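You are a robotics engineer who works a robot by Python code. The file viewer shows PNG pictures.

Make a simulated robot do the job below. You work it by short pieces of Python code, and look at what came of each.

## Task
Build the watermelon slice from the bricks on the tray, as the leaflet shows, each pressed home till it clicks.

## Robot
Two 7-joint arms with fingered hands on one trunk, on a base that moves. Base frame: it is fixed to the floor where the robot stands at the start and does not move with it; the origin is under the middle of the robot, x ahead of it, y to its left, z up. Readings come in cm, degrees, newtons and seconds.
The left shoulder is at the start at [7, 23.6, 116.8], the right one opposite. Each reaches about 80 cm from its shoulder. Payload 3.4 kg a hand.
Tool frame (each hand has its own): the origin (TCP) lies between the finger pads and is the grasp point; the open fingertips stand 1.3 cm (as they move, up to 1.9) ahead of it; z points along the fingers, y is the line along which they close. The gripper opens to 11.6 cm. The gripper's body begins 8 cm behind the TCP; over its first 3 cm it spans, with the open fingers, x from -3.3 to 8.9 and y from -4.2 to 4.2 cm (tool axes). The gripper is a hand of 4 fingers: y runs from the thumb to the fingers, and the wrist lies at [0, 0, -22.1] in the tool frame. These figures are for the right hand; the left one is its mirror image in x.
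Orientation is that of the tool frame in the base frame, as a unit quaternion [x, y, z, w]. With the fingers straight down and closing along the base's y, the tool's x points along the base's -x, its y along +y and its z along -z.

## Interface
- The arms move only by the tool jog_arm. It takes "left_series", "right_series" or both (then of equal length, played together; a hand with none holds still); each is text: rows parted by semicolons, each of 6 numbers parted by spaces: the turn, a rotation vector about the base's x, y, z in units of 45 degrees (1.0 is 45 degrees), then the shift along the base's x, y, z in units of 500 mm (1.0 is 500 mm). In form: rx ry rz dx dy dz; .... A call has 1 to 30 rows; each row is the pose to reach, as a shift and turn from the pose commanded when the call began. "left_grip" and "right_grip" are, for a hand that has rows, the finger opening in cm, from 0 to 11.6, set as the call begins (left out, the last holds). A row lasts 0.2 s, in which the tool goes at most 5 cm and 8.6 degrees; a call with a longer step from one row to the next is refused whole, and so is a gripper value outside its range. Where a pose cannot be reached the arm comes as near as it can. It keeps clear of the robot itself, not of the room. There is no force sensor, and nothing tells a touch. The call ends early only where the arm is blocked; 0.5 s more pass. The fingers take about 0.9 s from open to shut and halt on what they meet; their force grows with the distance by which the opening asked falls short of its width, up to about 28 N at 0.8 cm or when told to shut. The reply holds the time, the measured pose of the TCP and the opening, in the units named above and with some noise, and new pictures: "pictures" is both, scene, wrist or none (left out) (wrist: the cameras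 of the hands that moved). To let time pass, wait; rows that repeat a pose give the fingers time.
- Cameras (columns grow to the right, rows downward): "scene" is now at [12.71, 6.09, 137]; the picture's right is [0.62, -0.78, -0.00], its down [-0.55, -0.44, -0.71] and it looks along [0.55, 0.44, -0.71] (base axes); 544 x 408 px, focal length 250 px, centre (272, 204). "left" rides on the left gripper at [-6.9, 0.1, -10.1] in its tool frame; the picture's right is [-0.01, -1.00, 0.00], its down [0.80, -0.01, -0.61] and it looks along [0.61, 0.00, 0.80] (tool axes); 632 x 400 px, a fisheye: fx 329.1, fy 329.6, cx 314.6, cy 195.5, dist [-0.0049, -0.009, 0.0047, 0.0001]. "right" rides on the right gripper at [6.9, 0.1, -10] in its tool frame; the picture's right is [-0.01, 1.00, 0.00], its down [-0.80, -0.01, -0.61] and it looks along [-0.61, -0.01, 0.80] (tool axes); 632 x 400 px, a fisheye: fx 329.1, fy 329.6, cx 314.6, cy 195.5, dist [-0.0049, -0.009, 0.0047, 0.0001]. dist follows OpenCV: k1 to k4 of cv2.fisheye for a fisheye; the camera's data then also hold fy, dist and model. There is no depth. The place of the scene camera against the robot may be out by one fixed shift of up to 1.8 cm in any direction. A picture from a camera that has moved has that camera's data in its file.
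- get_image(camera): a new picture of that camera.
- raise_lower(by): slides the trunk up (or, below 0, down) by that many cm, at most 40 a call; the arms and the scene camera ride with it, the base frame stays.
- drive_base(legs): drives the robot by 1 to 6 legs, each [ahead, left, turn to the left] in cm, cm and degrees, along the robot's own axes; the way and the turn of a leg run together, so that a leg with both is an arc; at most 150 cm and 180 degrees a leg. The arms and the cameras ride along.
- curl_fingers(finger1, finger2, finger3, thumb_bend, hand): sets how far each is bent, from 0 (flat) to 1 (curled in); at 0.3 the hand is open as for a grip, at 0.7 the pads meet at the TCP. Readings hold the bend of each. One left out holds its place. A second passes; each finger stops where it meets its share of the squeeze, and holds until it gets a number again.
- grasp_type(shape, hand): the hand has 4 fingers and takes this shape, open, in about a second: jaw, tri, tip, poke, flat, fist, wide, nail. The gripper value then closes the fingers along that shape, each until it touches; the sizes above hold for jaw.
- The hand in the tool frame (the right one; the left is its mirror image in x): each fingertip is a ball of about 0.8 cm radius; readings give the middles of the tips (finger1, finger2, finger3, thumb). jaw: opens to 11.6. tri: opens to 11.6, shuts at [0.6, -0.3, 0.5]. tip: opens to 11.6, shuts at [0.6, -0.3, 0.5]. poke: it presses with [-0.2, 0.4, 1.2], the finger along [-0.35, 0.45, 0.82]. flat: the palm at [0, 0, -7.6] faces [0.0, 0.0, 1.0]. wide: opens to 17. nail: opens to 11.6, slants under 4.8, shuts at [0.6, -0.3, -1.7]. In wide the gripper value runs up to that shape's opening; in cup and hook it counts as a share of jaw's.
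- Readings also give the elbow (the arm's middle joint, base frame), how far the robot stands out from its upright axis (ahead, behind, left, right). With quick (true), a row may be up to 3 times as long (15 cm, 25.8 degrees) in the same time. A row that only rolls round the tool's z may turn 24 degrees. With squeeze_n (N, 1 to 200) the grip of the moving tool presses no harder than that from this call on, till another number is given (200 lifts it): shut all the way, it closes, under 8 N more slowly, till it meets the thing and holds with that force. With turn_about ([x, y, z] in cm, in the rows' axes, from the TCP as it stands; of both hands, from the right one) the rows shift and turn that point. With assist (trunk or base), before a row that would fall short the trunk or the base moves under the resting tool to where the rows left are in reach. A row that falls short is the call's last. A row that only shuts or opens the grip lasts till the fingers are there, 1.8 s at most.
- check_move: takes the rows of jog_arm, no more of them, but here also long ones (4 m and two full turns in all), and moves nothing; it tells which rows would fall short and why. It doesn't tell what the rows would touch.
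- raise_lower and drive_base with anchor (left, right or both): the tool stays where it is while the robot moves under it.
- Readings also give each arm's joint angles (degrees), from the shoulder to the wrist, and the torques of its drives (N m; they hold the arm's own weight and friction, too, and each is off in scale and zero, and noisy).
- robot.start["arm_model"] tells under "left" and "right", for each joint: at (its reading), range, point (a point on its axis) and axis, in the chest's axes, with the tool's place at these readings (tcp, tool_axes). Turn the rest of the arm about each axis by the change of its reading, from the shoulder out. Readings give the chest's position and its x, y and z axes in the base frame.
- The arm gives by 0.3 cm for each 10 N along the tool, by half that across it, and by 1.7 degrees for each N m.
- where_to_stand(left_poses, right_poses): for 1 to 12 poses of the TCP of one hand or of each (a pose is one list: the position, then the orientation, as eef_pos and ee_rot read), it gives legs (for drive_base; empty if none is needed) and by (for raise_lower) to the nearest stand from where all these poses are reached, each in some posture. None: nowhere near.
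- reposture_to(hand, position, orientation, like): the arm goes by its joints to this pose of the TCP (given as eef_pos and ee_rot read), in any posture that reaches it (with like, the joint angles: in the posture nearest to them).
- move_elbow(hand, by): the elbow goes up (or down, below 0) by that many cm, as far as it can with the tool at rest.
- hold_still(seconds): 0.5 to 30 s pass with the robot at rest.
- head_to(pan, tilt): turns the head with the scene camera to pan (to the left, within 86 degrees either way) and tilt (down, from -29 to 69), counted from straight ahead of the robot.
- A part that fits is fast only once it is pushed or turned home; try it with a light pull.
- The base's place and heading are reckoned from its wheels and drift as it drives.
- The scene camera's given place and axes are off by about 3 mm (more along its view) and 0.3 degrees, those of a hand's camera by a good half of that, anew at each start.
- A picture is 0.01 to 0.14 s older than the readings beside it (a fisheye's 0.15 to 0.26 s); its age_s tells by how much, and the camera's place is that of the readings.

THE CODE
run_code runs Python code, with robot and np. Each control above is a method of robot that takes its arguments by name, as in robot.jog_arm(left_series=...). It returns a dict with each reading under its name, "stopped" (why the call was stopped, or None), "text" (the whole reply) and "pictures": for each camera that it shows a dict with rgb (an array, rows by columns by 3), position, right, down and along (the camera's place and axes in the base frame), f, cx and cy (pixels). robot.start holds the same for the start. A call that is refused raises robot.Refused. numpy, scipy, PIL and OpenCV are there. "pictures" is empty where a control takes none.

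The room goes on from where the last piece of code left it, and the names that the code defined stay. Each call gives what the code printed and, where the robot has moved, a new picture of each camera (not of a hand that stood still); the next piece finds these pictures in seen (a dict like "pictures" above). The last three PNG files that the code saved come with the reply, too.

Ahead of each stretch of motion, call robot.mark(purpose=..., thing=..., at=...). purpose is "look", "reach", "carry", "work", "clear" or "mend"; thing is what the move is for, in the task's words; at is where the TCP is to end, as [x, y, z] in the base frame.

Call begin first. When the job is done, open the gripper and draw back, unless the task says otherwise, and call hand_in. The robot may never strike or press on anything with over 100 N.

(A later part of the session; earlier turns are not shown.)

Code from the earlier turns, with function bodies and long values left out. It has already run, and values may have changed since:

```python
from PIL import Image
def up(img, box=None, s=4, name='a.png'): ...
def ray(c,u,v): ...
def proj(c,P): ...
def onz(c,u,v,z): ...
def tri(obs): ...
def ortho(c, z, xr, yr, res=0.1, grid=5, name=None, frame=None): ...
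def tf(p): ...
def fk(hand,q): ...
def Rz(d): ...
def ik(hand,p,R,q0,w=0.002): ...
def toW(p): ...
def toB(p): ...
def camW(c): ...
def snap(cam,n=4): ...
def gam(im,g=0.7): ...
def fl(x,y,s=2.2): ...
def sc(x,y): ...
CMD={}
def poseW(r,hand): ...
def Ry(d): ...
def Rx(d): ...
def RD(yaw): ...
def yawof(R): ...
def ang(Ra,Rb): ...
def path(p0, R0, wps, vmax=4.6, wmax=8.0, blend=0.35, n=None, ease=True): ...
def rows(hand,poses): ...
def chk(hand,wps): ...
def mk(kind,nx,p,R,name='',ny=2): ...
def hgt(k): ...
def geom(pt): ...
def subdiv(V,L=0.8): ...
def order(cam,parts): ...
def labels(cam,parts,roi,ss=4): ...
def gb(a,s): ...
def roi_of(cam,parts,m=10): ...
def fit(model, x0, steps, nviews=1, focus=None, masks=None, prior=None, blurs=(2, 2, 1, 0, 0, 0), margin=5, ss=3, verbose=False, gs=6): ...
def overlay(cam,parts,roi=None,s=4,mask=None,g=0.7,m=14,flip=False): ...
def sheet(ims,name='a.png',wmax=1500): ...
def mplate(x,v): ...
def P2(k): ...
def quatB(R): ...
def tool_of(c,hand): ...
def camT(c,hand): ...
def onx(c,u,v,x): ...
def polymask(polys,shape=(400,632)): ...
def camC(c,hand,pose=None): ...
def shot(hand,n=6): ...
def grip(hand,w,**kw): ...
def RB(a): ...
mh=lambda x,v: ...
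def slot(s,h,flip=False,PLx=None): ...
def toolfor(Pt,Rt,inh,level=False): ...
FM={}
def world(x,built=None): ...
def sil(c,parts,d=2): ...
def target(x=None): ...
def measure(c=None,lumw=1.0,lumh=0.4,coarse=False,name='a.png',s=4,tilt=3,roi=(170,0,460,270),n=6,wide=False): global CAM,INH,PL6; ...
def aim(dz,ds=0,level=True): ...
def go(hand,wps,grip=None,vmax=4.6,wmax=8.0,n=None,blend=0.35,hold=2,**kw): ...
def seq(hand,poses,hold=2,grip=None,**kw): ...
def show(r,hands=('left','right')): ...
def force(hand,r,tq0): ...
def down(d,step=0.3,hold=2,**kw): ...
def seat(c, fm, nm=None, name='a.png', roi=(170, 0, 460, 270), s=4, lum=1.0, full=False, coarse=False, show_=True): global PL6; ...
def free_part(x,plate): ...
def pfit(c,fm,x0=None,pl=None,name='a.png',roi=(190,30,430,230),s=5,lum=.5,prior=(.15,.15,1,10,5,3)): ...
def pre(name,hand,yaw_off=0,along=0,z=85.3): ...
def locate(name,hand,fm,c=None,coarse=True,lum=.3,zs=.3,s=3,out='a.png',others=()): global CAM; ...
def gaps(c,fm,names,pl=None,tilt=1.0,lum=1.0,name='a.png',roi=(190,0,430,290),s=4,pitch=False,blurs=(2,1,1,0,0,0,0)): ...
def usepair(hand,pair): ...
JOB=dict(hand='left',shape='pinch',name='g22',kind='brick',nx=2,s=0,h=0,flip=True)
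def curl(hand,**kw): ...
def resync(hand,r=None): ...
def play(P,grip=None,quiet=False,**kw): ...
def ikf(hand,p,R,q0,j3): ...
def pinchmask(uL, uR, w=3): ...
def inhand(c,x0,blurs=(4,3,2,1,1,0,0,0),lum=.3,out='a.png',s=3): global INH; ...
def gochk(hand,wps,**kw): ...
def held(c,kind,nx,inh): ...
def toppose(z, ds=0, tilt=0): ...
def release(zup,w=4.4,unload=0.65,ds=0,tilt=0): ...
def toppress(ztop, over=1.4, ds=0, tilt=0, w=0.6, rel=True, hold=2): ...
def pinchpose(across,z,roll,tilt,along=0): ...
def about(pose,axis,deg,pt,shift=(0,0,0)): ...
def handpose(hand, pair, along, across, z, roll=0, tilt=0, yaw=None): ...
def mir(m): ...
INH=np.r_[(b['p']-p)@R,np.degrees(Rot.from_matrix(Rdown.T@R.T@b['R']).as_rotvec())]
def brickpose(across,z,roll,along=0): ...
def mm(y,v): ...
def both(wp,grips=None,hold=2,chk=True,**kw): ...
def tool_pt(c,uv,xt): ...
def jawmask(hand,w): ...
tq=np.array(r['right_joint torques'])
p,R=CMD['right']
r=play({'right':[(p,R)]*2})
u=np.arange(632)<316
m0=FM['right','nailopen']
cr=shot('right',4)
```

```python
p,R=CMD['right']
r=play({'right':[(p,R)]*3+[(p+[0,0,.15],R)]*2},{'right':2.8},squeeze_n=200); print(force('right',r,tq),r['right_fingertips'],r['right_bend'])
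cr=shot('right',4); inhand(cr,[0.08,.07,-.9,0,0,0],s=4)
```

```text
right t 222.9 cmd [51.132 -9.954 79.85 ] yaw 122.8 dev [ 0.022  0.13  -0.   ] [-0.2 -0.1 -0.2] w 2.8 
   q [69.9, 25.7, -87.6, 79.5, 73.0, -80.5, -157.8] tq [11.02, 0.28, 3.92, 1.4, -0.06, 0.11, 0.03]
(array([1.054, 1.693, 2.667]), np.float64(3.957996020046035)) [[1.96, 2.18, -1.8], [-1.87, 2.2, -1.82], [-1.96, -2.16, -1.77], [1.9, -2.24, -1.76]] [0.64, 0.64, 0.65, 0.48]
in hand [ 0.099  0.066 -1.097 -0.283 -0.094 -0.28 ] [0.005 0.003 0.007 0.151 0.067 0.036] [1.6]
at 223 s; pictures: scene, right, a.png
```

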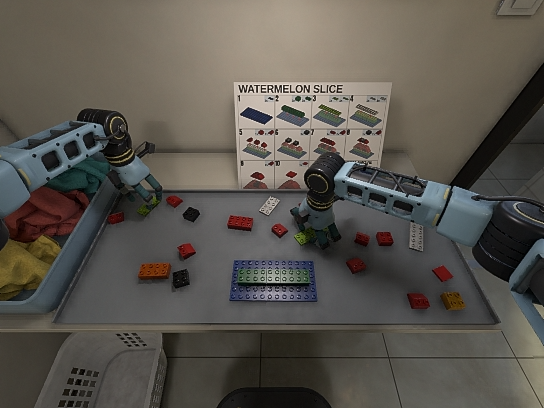

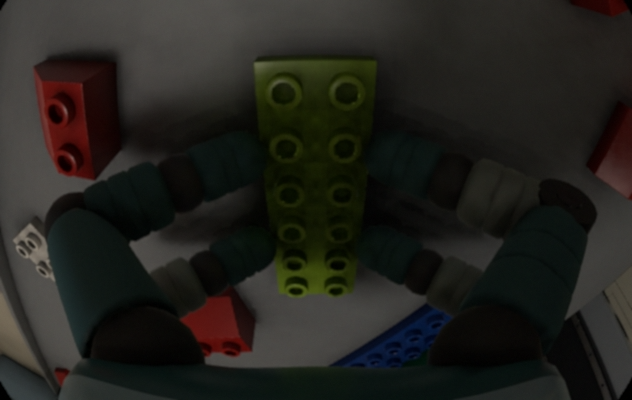

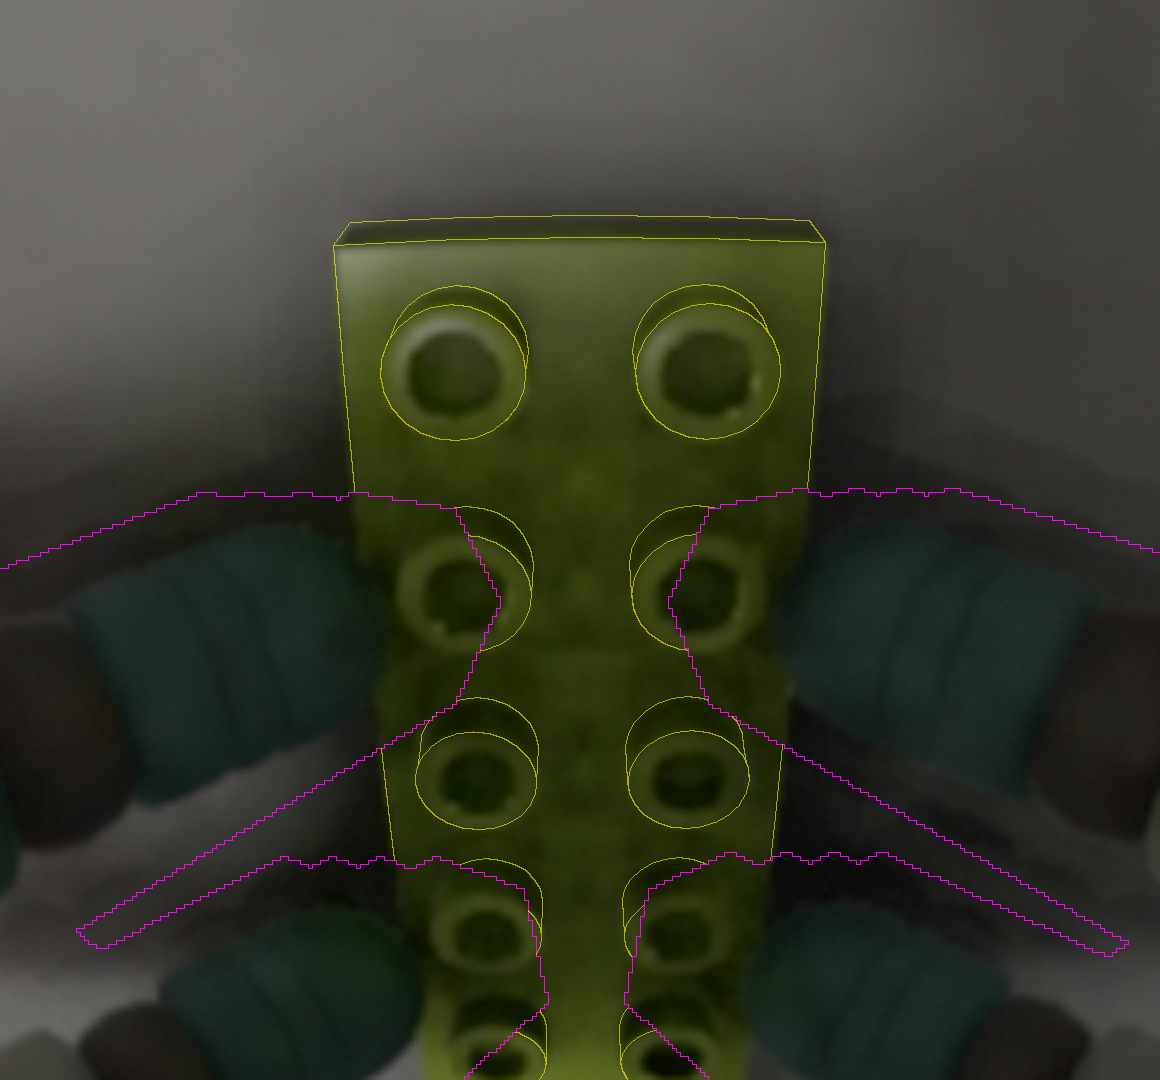

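```python
p,R=CMD['right']
robot.mark(purpose='carry',thing='lime 2x6 plate',at=toB(p+[0,0,.7]).tolist())
r=seq('right',[(p+[0,0,z],R) for z in (.3,.7)],hold=2); print(force('right',r,tq),r['right_fingertips'])
cr=shot('right',4); inhand(cr,[0.08,.07,-.8,0,0,0],s=4)
```

```text
right t 223.8 cmd [51.132 -9.954 80.55 ] yaw 122.8 dev [-0.042 -0.153  0.02 ] [-0.2 -0.  -0.2] w 2.81 
   q [70.4, 26.2, -87.2, 80.4, 73.3, -81.3, -157.5] tq [13.6, -0.42, 5.49, 1.24, 0.0, 0.08, -0.03]
(array([-0.162,  1.106, -1.833]), np.float64(-1.5719128444958583)) [[1.94, 2.18, -1.68], [-1.87, 2.2, -1.82], [-1.96, -2.16, -1.77], [1.85, -2.3, -1.67]]
in hand [ 0.042  0.028 -0.598 -0.242  0.028 -0.361] [0.006 0.004 0.007 0.171 0.071 0.038] [1.6]
at 224 s; pictures: scene, right, a.png
```

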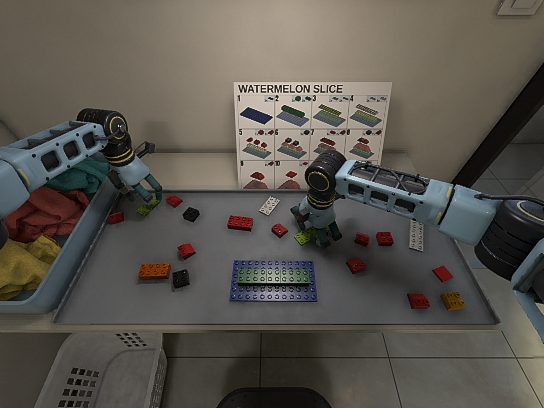

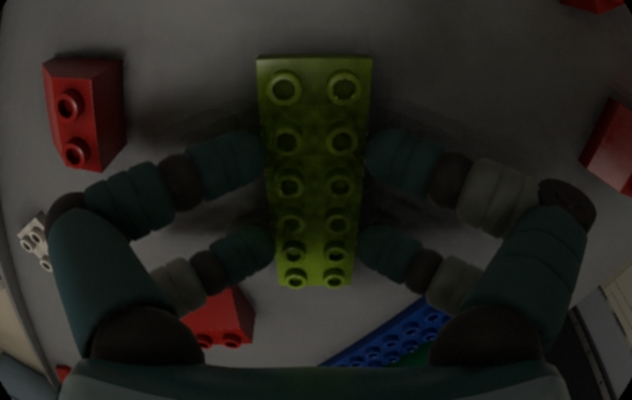

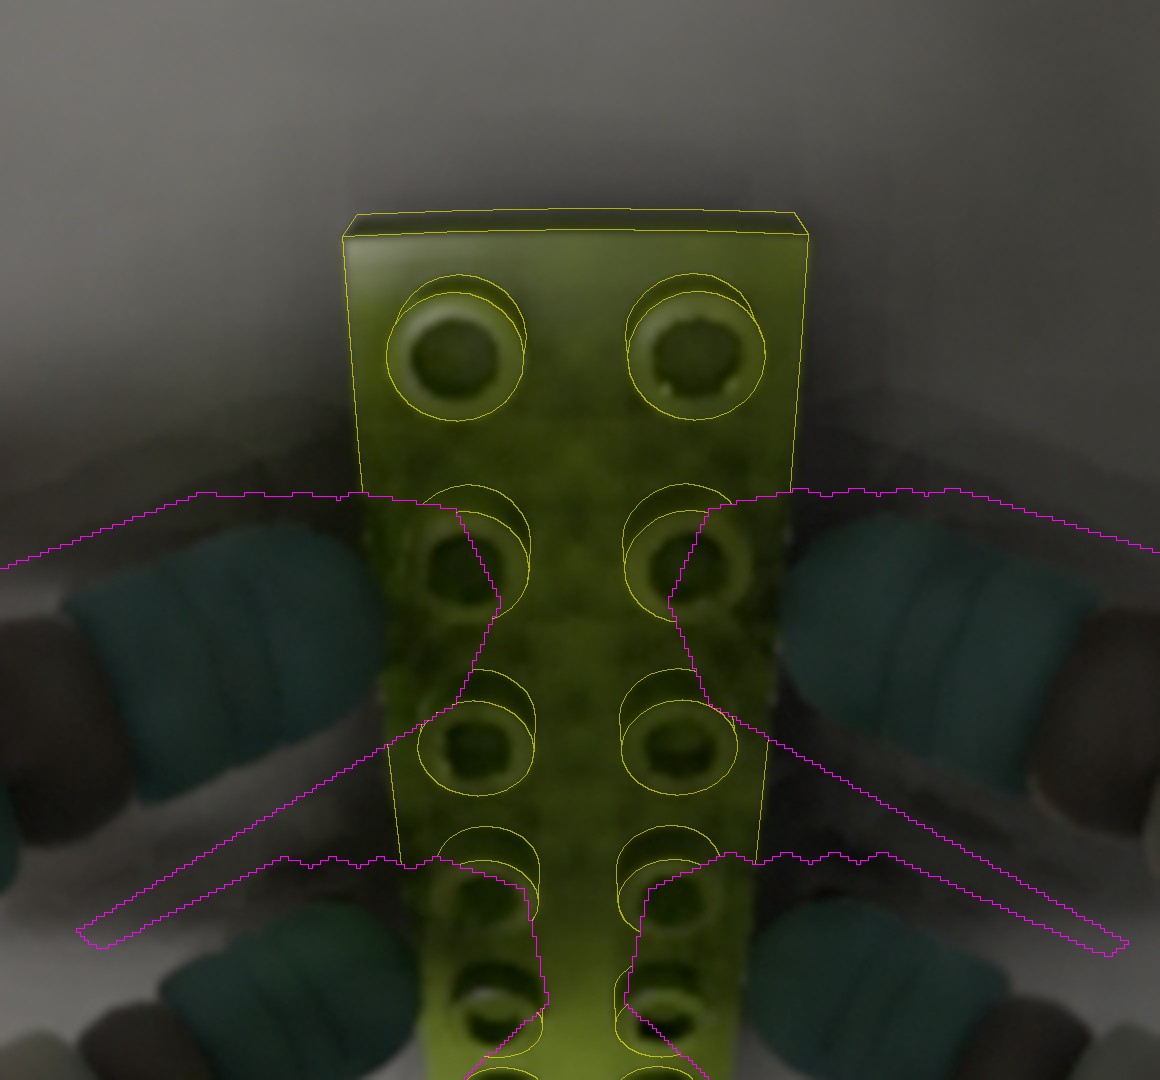

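```python
p,R=CMD['right']; p=p.copy(); p[2]=79.8
robot.mark(purpose='mend',thing='lime 2x6 plate',at=toB(p).tolist())
r=play({'right':[(p+[0,0,z],R) for z in (.85,.85,.4,0,0,0)]},{'right':2.4}); print(force('right',r,tq),r['right_fingertips'])
cr=shot('right',4); inhand(cr,[0.08,.07,-1,0,0,0],s=3,out='a.png')
r=seq('right',[(p+[0,0,z],R) for z in (.4,.9)],hold=2); print(force('right',r,tq),r['right_fingertips'])
cr=shot('right',4); inhand(cr,[0.08,.07,-.7,0,0,0],s=3,out='b.png')
```

```text
right t 225.1 cmd [51.132 -9.954 79.8  ] yaw 122.8 dev [-0.203 -0.063  0.25 ] [-0.1 -0.1 -0.2] w 2.55 
   q [69.9, 25.8, -87.4, 79.6, 73.0, -80.7, -157.9] tq [9.32, -0.42, 3.25, 0.92, -0.08, 0.18, -0.06]
(array([-0.029,  0.143,  7.173]), np.float64(7.202136686184517)) [[1.89, 2.13, -1.73], [-1.84, 2.13, -1.78], [-1.95, -2.03, -1.82], [1.74, -2.1, -1.8]]
in hand [ 0.053  0.051 -0.951 -0.185  0.068 -0.313] [0.005 0.003 0.007 0.157 0.063 0.036] [1.5]
right t 226.3 cmd [51.132 -9.954 80.7  ] yaw 122.8 dev [-0.151 -0.131  0.05 ] [-0.2 -0.  -0.2] w 2.47 
   q [70.4, 26.1, -87.0, 80.4, 73.2, -81.6, -157.5] tq [13.4, -0.85, 5.22, 1.48, -0.02, 0.14, 0.03]
(array([ 0.015,  0.428, -1.278]), np.float64(-1.1266122704911419)) [[1.88, 1.98, -1.78], [-1.92, 1.96, -1.64], [-1.88, -2.04, -1.65], [1.81, -2.01, -1.77]]
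in hand [ 0.021  0.038 -0.349 -0.113 -0.002 -0.314] [0.006 0.004 0.008 0.189 0.082 0.043] [1.6]
at 226 s; pictures: scene, right, a.png, b.png
```

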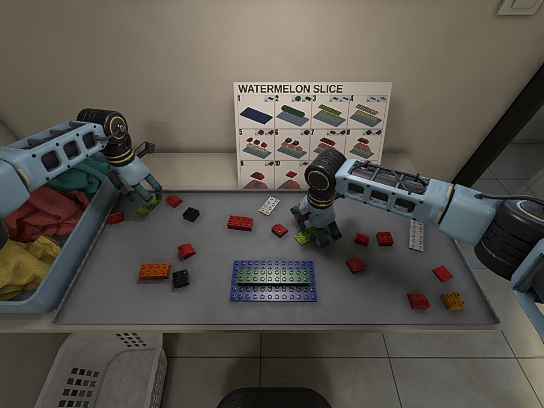

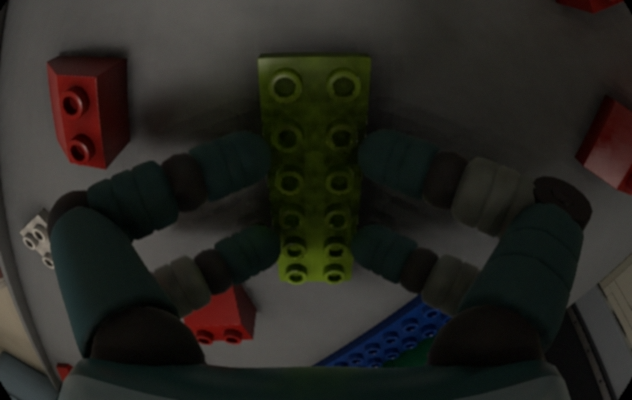

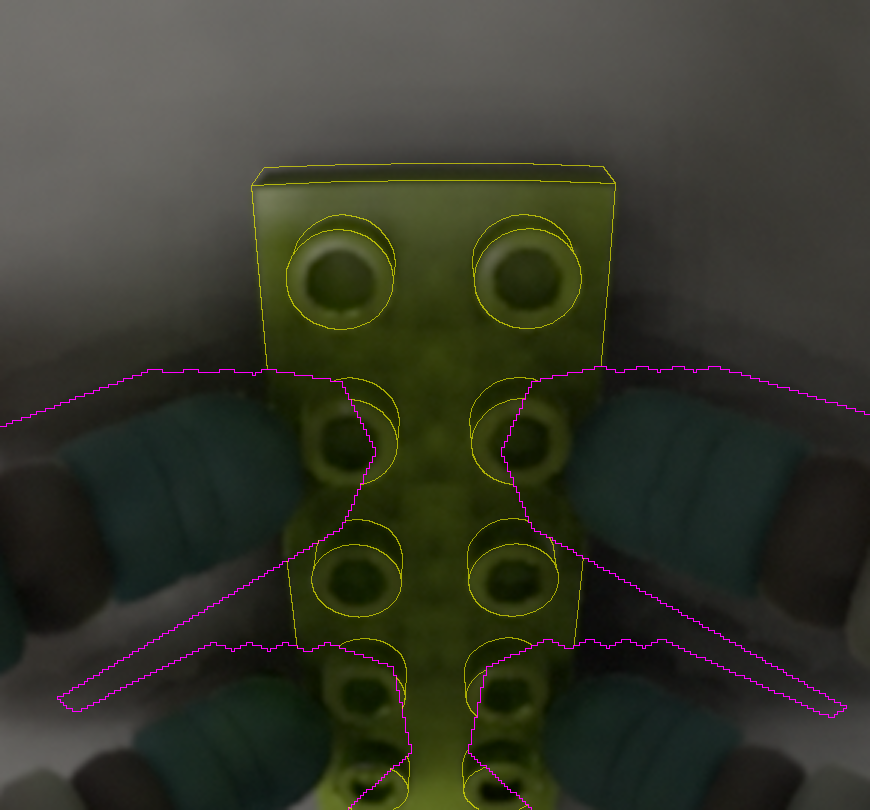

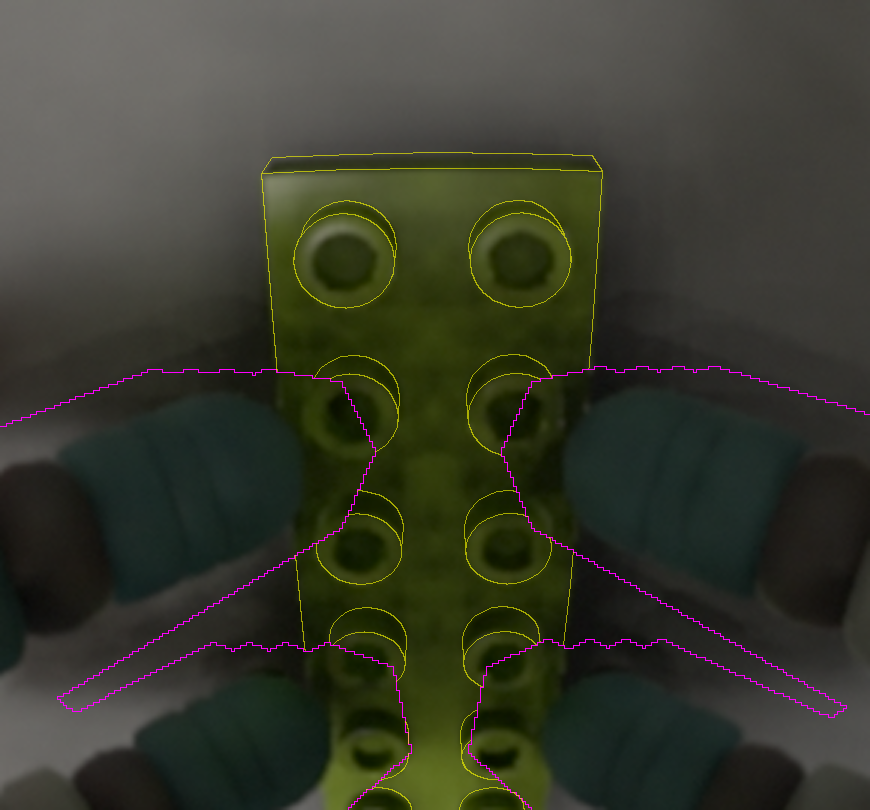

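```python
p,R=CMD['right']; p=p.copy(); p[2]=80.05
robot.mark(purpose='mend',thing='lime 2x6 plate',at=toB(p).tolist())
r=play({'right':[(p+[0,0,.2],R),(p,R)]},quiet=True)
r=play({'right':[(p,R)]*3},{'right':1.4},squeeze_n=8); print(force('right',r,tq),r['right_fingertips'])
cr=shot('right',4); inhand(cr,[0.08,.07,-.8,0,0,0],s=3,out='a.png')
r=seq('right',[(p+[0,0,z],R) for z in (.4,1.0)],hold=2); print(force('right',r,tq),r['right_fingertips'])
cr=shot('right',4); inhand(cr,[0.08,.07,-.5,0,0,0],s=3,out='b.png')
```

```text
right t 228.3 cmd [51.132 -9.954 80.05 ] yaw 122.8 dev [-0.181  0.254  0.13 ] [-0.5 -0.2 -0.1] w 1.23 
   q [70.0, 25.8, -87.3, 79.9, 72.7, -81.1, -157.5] tq [11.6, 0.13, 3.85, 1.17, -0.02, -0.02, 0.13]
(array([0.83 , 1.828, 2.031]), np.float64(3.2042195665148547)) [[1.94, 0.99, -2.08], [-1.97, 1.01, -2.04], [-1.95, -0.99, -2.09], [1.83, -1.23, -2.05]]
in hand [ 0.063 -0.195 -0.877 -2.598  1.125 -0.786] [0.011 0.009 0.021 0.545 0.231 0.113] [2.7]
right t 229.4 cmd [51.132 -9.954 81.05 ] yaw 122.8 dev [-0.111 -0.174 -0.01 ] [-0.2 -0.3 -0.1] w 1.29 
   q [70.6, 26.3, -86.7, 80.9, 73.3, -82.0, -157.4] tq [12.66, -0.29, 5.26, 1.36, -0.05, 0.03, -0.06]
(array([ 0.344,  1.132, -0.547]), np.float64(0.05180752287557086)) [[1.93, 1.44, -1.76], [-1.93, 1.43, -1.79], [-1.93, -1.35, -1.78], [1.93, -1.41, -1.83]]
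in hand [  0.211  -0.266  -0.346 -10.019   0.115  -0.41 ] [0.007 0.005 0.011 0.24  0.103 0.055] [1.9]
at 229 s; pictures: scene, right, a.png, b.png
```

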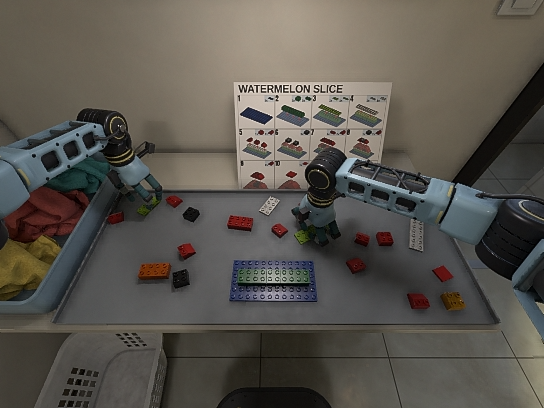

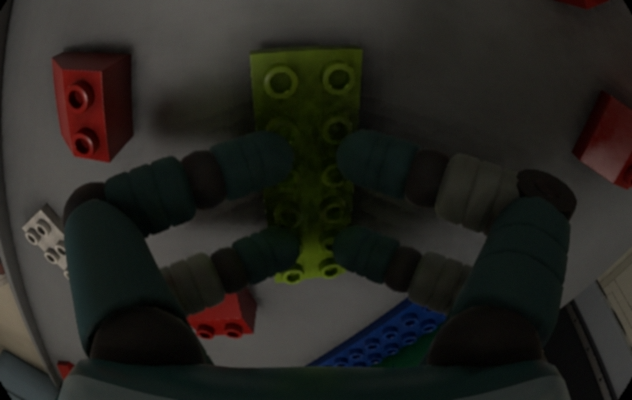

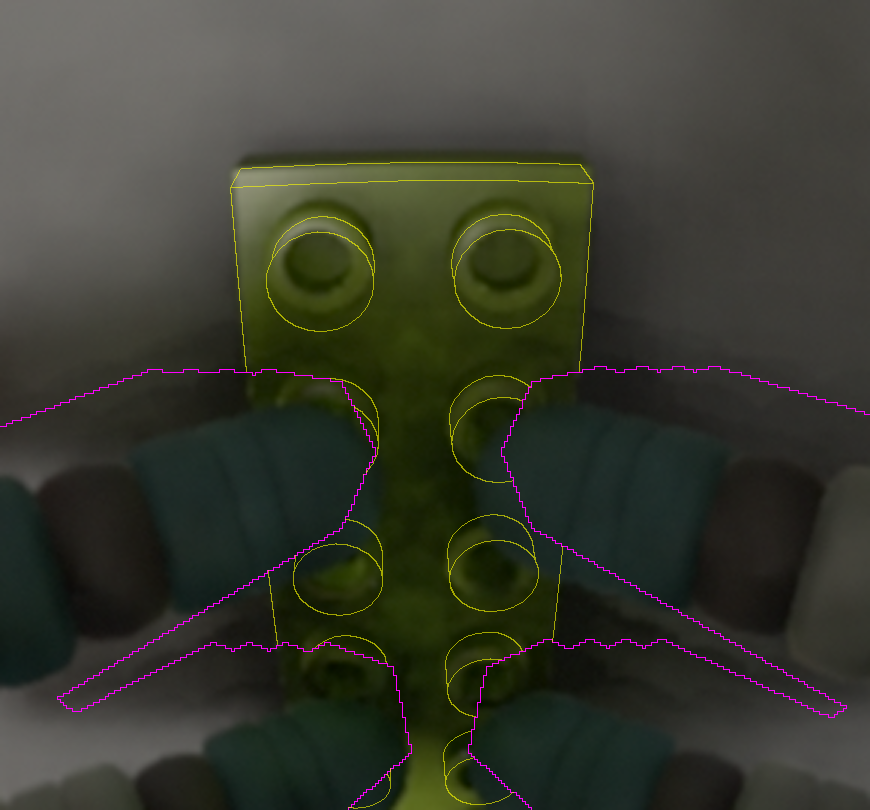

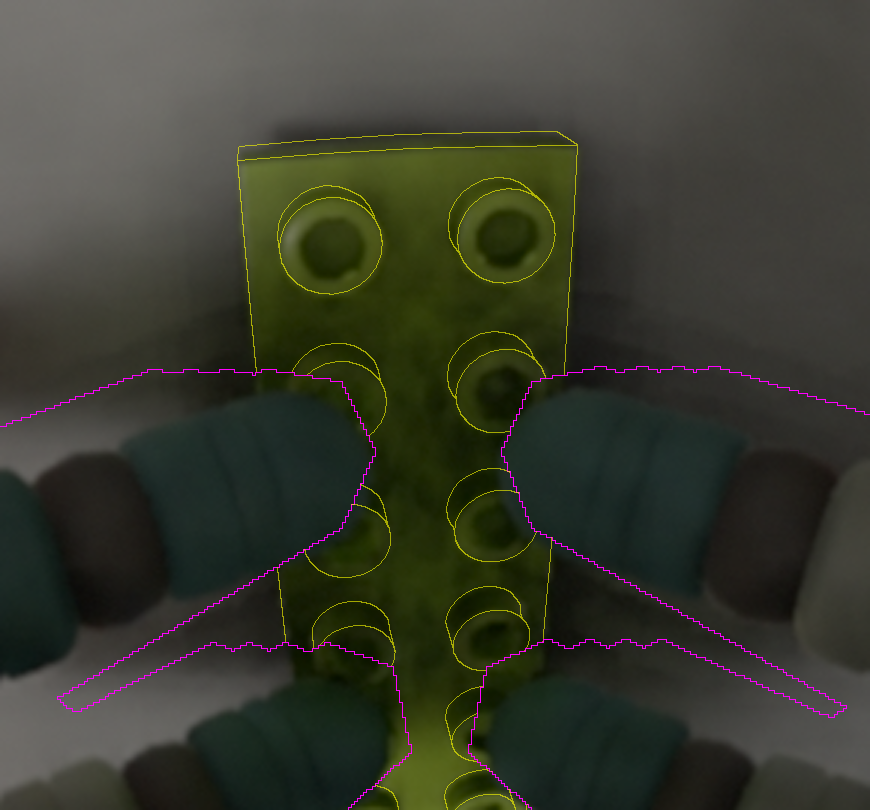

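```python
r=robot.hold_still(seconds=0.6); print(r['right_fingertips'],r['right_gripper_width'])
FM['right','nailhold']=np.max([np.roll(m0*u,d,1)|np.roll(m0*~u,-d,1) for d in (0,12,24,36,43)],0).astype(np.uint8)
cr=shot('right',4); inhand(cr,INH,s=4,out='a.png')
```

```text
[[1.93, 1.44, -1.76], [-1.91, 1.46, -1.82], [-1.93, -1.35, -1.78], [1.93, -1.41, -1.83]] 1.37
in hand [  0.181  -0.233  -0.306 -11.102   0.101  -0.429] [0.007 0.004 0.011 0.215 0.098 0.053] [1.7]
at 230 s; pictures: scene, a.png
```

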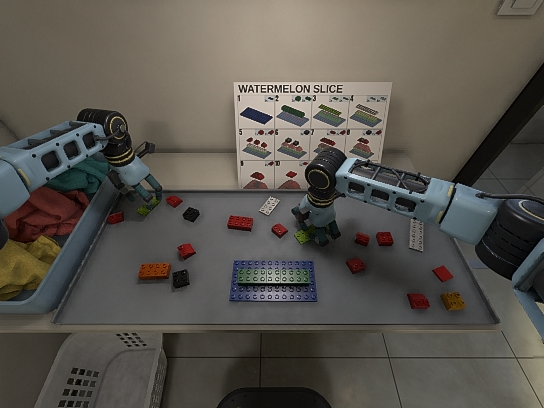

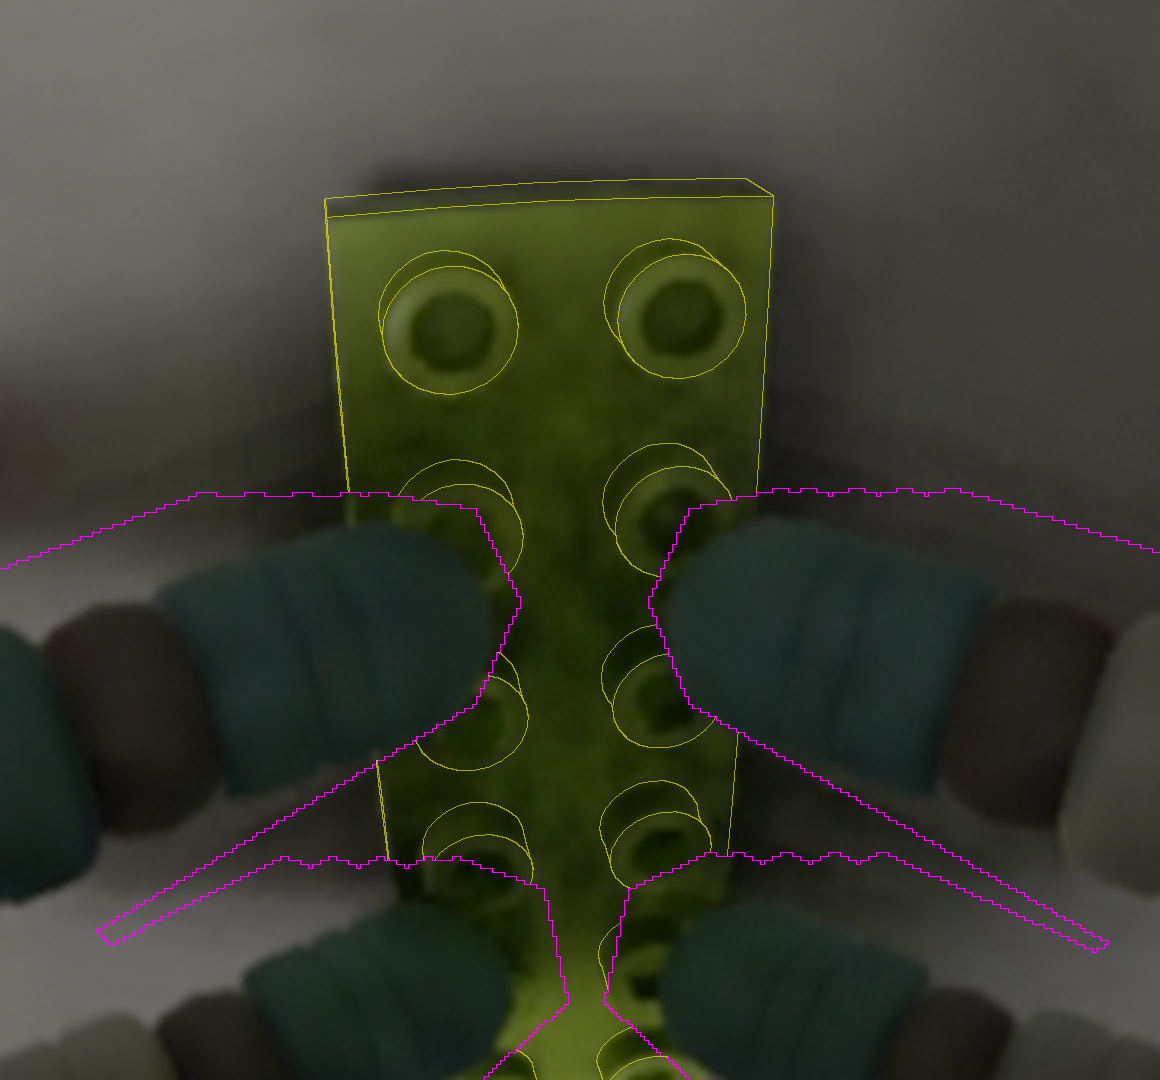

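```python
p,R=CMD['right']; p=p.copy(); p[2]=80.05; p=p+R@[0.06,-.2,0]
robot.mark(purpose='mend',thing='lime 2x6 plate',at=toB(p).tolist())
r=play({'right':[(p+[0,0,z],R) for z in (.7,.5,.3,.1,0,0)]},{'right':3.0},squeeze_n=2); print(force('right',r,tq),r['right_fingertips'])
cr=shot('right',4); inhand(cr,[0.1,.0,-.9,0,0,0],s=3,out=None)
r=play({'right':[(p,R)]*3},{'right':1.6}); print(force('right',r,tq),r['right_fingertips'])
r=play({'right':[(p,R)]*1}); print(force('right',r,tq),r['right_fingertips'])
cr=shot('right',4); inhand(cr,INH,s=4,out='a.png')
```

```text
right t 231.3 cmd [51.332 -9.897 80.05 ] yaw 122.8 dev [-0.13  -0.078 -0.02 ] [-0.2 -0.3 -0.2] w 2.93 
   q [69.8, 25.5, -87.0, 79.1, 72.8, -81.0, -158.1] tq [12.38, -1.25, 5.29, 1.52, -0.08, 0.29, 0.01]
(array([-0.433, -0.707,  0.764]), np.float64(0.23552284249528202)) [[1.91, 2.34, -1.64], [-1.93, 2.36, -1.72], [-1.91, -2.33, -1.71], [1.92, -2.24, -1.79]]
in hand [ 0.096  0.06  -0.922 -0.268 -0.056  0.346] [0.005 0.003 0.007 0.161 0.066 0.036] [1.6]
right t 232.5 cmd [51.332 -9.897 80.05 ] yaw 122.8 dev [-0.036 -0.044  0.2  ] [-0.2 -0.3 -0.1] w 2.09 
   q [69.9, 25.4, -86.9, 79.1, 72.9, -81.1, -158.2] tq [10.18, 0.06, 3.33, 0.73, -0.17, 0.13, 0.08]
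(array([-0.319,  1.106,  5.787]), np.float64(5.9471246692539985)) [[1.91, 1.84, -1.8], [-1.88, 1.85, -1.79], [-1.89, -1.71, -1.82], [1.89, -1.85, -1.77]]
right t 232.8 cmd [51.332 -9.897 80.05 ] yaw 122.8 dev [-0.036 -0.044  0.21 ] [-0.2 -0.3 -0.1] w 2.05 
   q [69.9, 25.4, -86.9, 79.1, 72.9, -81.1, -158.2] tq [9.9, 0.24, 3.65, 1.25, -0.11, 0.09, 0.04]
(array([0.922, 1.339, 4.853]), np.float64(5.919161895371025)) [[1.91, 1.84, -1.8], [-1.88, 1.85, -1.79], [-1.89, -1.71, -1.82], [1.89, -1.85, -1.77]]
in hand [ 0.064  0.098 -0.842 -0.88   0.512  0.295] [0.007 0.008 0.013 0.453 0.153 0.1  ] [2.5]
at 233 s; pictures: scene, right, a.png
```

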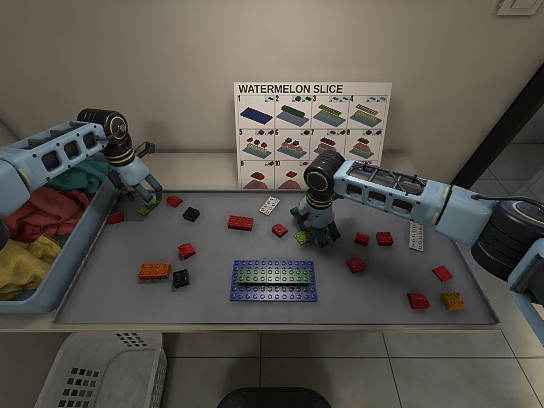

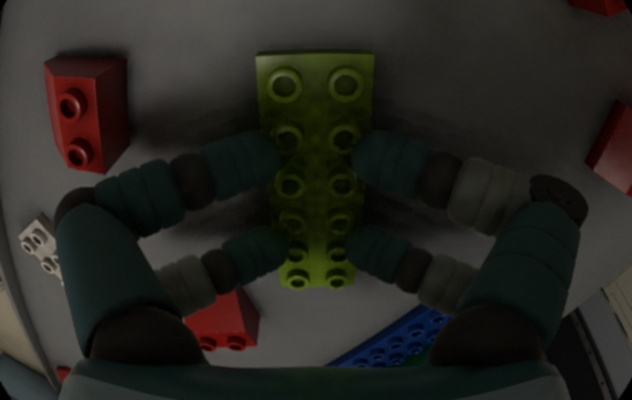

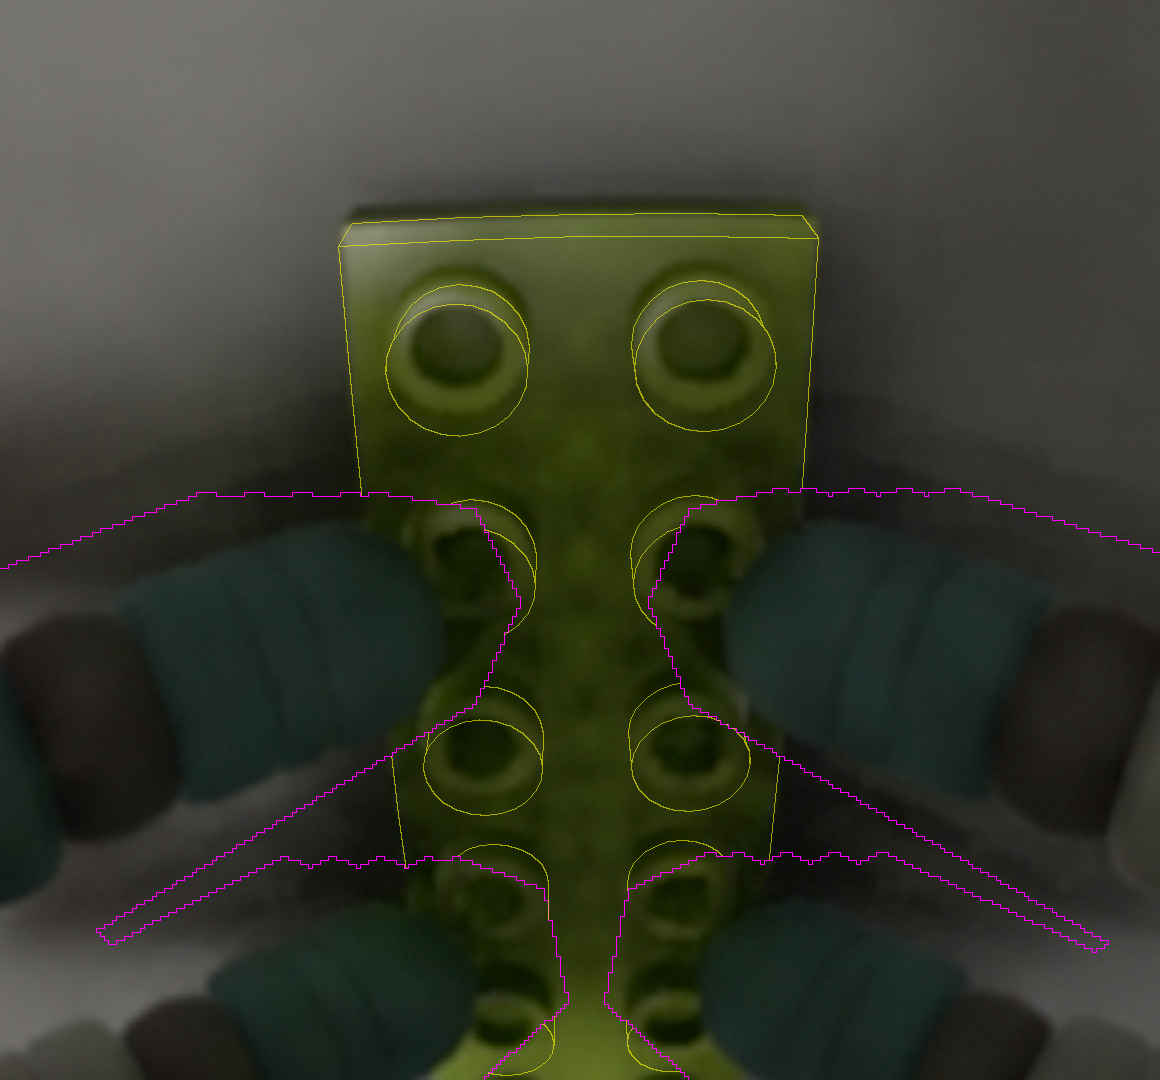

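```python
p,R=CMD['right']
robot.mark(purpose='carry',thing='lime 2x6 plate',at=toB(p+[0,0,1.2]).tolist())
r=seq('right',[(p+[0,0,z],R) for z in (.2,.35,.6,1.2)],hold=2); print(force('right',r,tq),r['right_fingertips'])
def inhand2(c,x0,out='a.png',s=4,lum=.5,starts=((0,0,0),(.15,0,.15),(-.15,0,-.15))):
    global INH
    k,nx=JOB['kind'],JOB['nx']; fm=FM[JOB['hand'],JOB['shape']]; best=None
    for d in starts:
        f=fit(lambda x,v:(c,[held(c,k,nx,x)]),np.array(x0,float)+np.r_[d,0,0,0],[.03,.03,.05,.7,.7,.5],masks=[fm],blurs=(3,2,1,1,0,0,0),prior=[1,1,1,10,10,10],lum=lum)
        if best is None or f['rms'][0]<best['rms'][0]: best=f
    INH=best['x']; print('in hand',INH,best['sd'],best['rms'])
    if out: Image.fromarray(overlay(c,[held(c,k,nx,INH)],roi=(170,0,460,290),s=s,mask=fm)).save(out)
cr=shot('right',4); inhand2(cr,[.2,.08,-.6,0,0,0])
```

```text
right t 234.5 cmd [51.332 -9.897 81.25 ] yaw 122.8 dev [-0.112  0.084  0.   ] [-0.2 -0.3 -0.1] w 1.66 
   q [70.7, 26.0, -86.3, 80.4, 73.4, -82.3, -157.6] tq [13.54, -0.94, 5.4, 1.46, -0.01, 0.17, 0.05]
(array([-0.185,  0.247, -1.483]), np.float64(-1.5227806445249863)) [[1.89, 1.59, -1.78], [-1.93, 1.71, -1.59], [-1.92, -1.59, -1.65], [1.93, -1.6, -1.81]]
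in hand [ 0.095  0.18   0.169 -0.198  0.072  0.225] [0.008 0.006 0.011 0.254 0.114 0.057] [1.9]
at 235 s; pictures: scene, right, a.png
```

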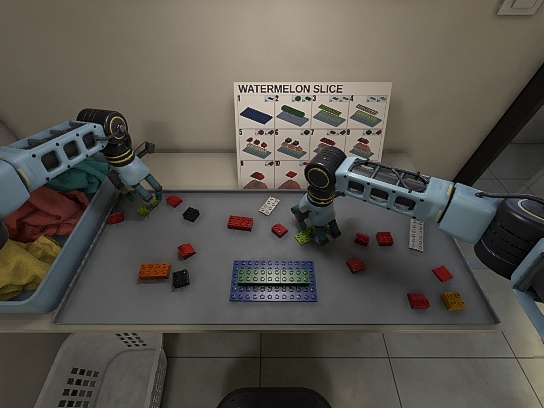

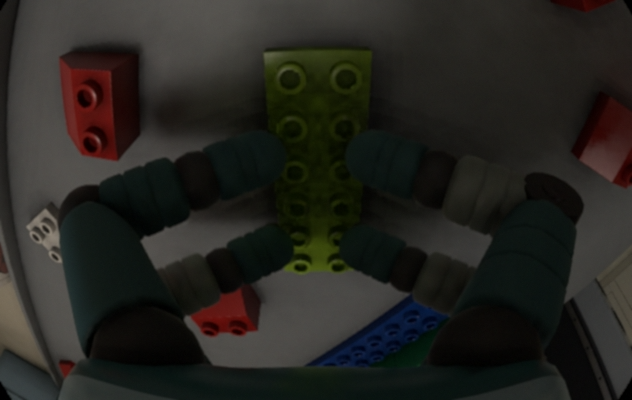

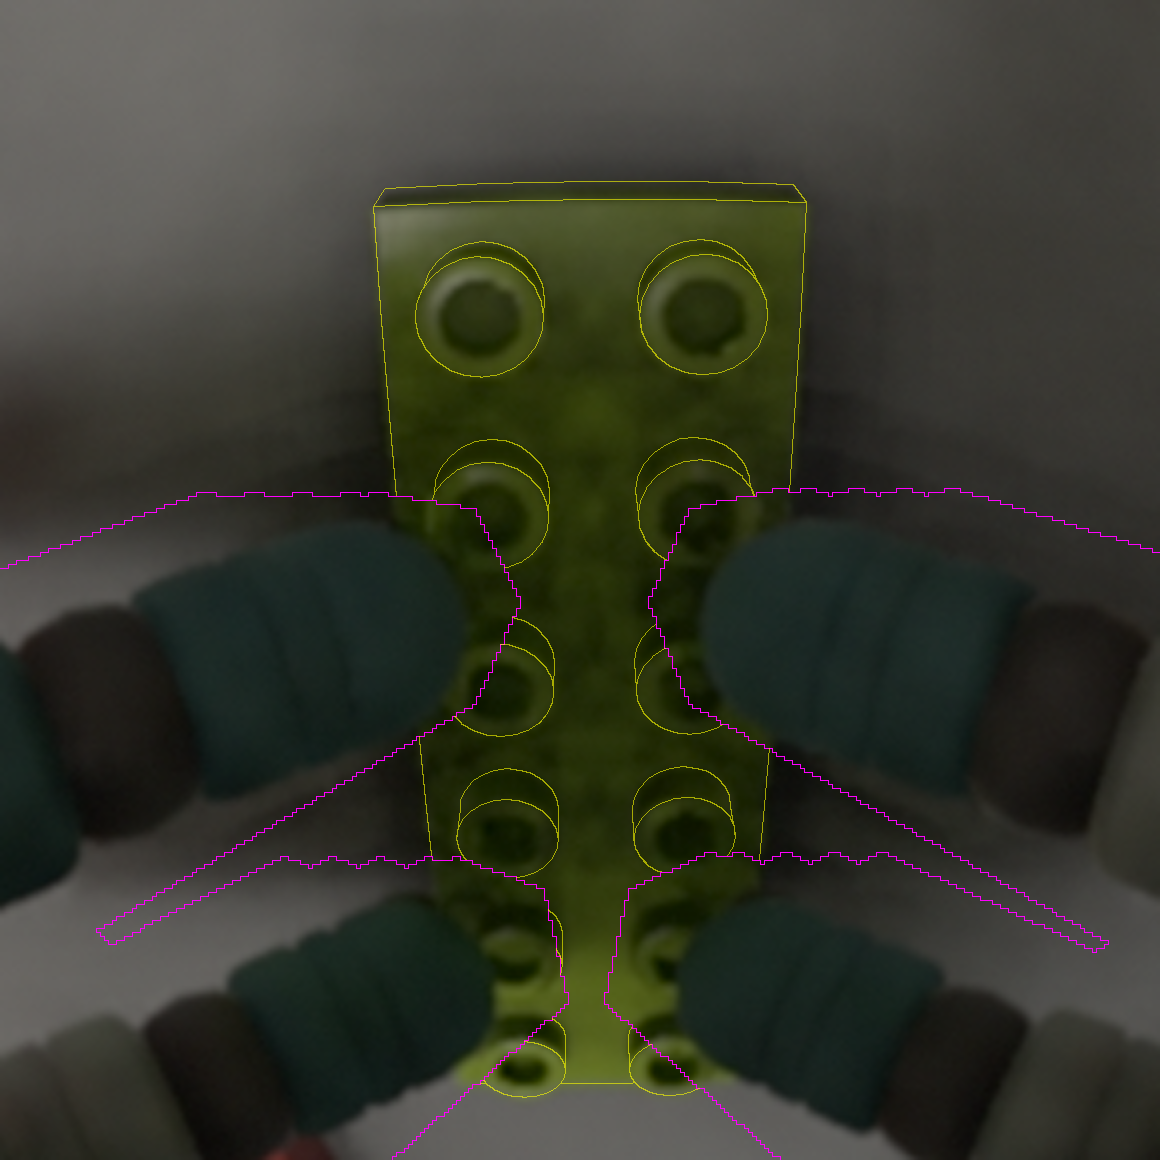

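```python
p,R=CMD['right']; p=p.copy(); p[2]=80.33; p=p+R@[0.02,.11,0]
robot.mark(purpose='mend',thing='lime 2x6 plate',at=toB(p).tolist())
r=play({'right':[(p+[0,0,z],R) for z in (.4,0,0)]}); print(force('right',r,tq),r['right_fingertips'])
r=play({'right':[(p,R)]*4},{'right':0.9},squeeze_n=5); print(force('right',r,tq),r['right_fingertips'])
FM['right','nailstud']=np.max([np.roll(m0*u,d,1)|np.roll(m0*~u,-d,1) for d in (0,12,24,36,50)],0).astype(np.uint8); JOB['shape']='nailstud'
cr=shot('right',4); inhand2(cr,[.1,.08,-.6,0,0,0],s=3)
r=seq('right',[(p+[0,0,z],R) for z in (.3,.7,1.2)],hold=2); print(force('right',r,tq),r['right_fingertips'])
cr=shot('right',4); inhand2(cr,[.1,.08,-.4,0,0,0],s=3,out='b.png')
```

```text
right t 235.4 cmd [51.251 -9.973 80.33 ] yaw 122.8 dev [-0.156  0.02   0.18 ] [-0.2 -0.3 -0.2] w 1.68 
   q [70.0, 25.8, -86.6, 79.6, 72.9, -81.5, -158.0] tq [10.68, 0.49, 3.97, 1.87, -0.1, 0.27, -0.06]
(array([1.661, 1.716, 2.62 ]), np.float64(4.293606408724942)) [[1.89, 1.59, -1.78], [-1.9, 1.6, -1.76], [-1.96, -1.62, -1.83], [1.93, -1.6, -1.81]]
right t 236.4 cmd [51.251 -9.973 80.33 ] yaw 122.8 dev [-0.187 -0.117  0.09 ] [-0.3 -0.4 -0.1] w 1.61 
   q [70.0, 25.9, -86.6, 79.8, 72.8, -81.6, -158.0] tq [9.52, -0.22, 3.31, 1.1, 0.12, 0.29, 0.01]
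(array([0.431, 0.421, 6.377]), np.float64(6.802130405936437)) [[1.88, 1.39, -1.89], [-1.88, 1.41, -1.89], [-1.9, -1.34, -1.88], [1.81, -1.42, -1.86]]
in hand [ 0.062  0.065 -0.506 -0.071 -0.034  0.467] [0.007 0.005 0.01  0.257 0.099 0.055] [2.2]
right t 238.0 cmd [51.251 -9.973 81.53 ] yaw 122.8 dev [-0.129  0.043 -0.08 ] [-0.2 -0.3 -0.1] w 0.96 
   q [70.7, 26.3, -86.0, 80.8, 73.3, -82.7, -157.6] tq [12.88, -1.11, 5.4, 1.63, -0.12, 0.15, -0.05]
(array([ 0.024, -0.194, -0.571]), np.float64(-0.6174245985249609)) [[1.92, 1.3, -1.82], [-1.89, 1.21, -1.78], [-1.94, -1.2, -1.8], [1.87, -1.31, -1.66]]
in hand [ 0.106  0.139  0.44  -0.341  0.406  0.117] [0.01  0.008 0.014 0.341 0.177 0.082] [2.3]
at 238 s; pictures: scene, right, a.png, b.png
```

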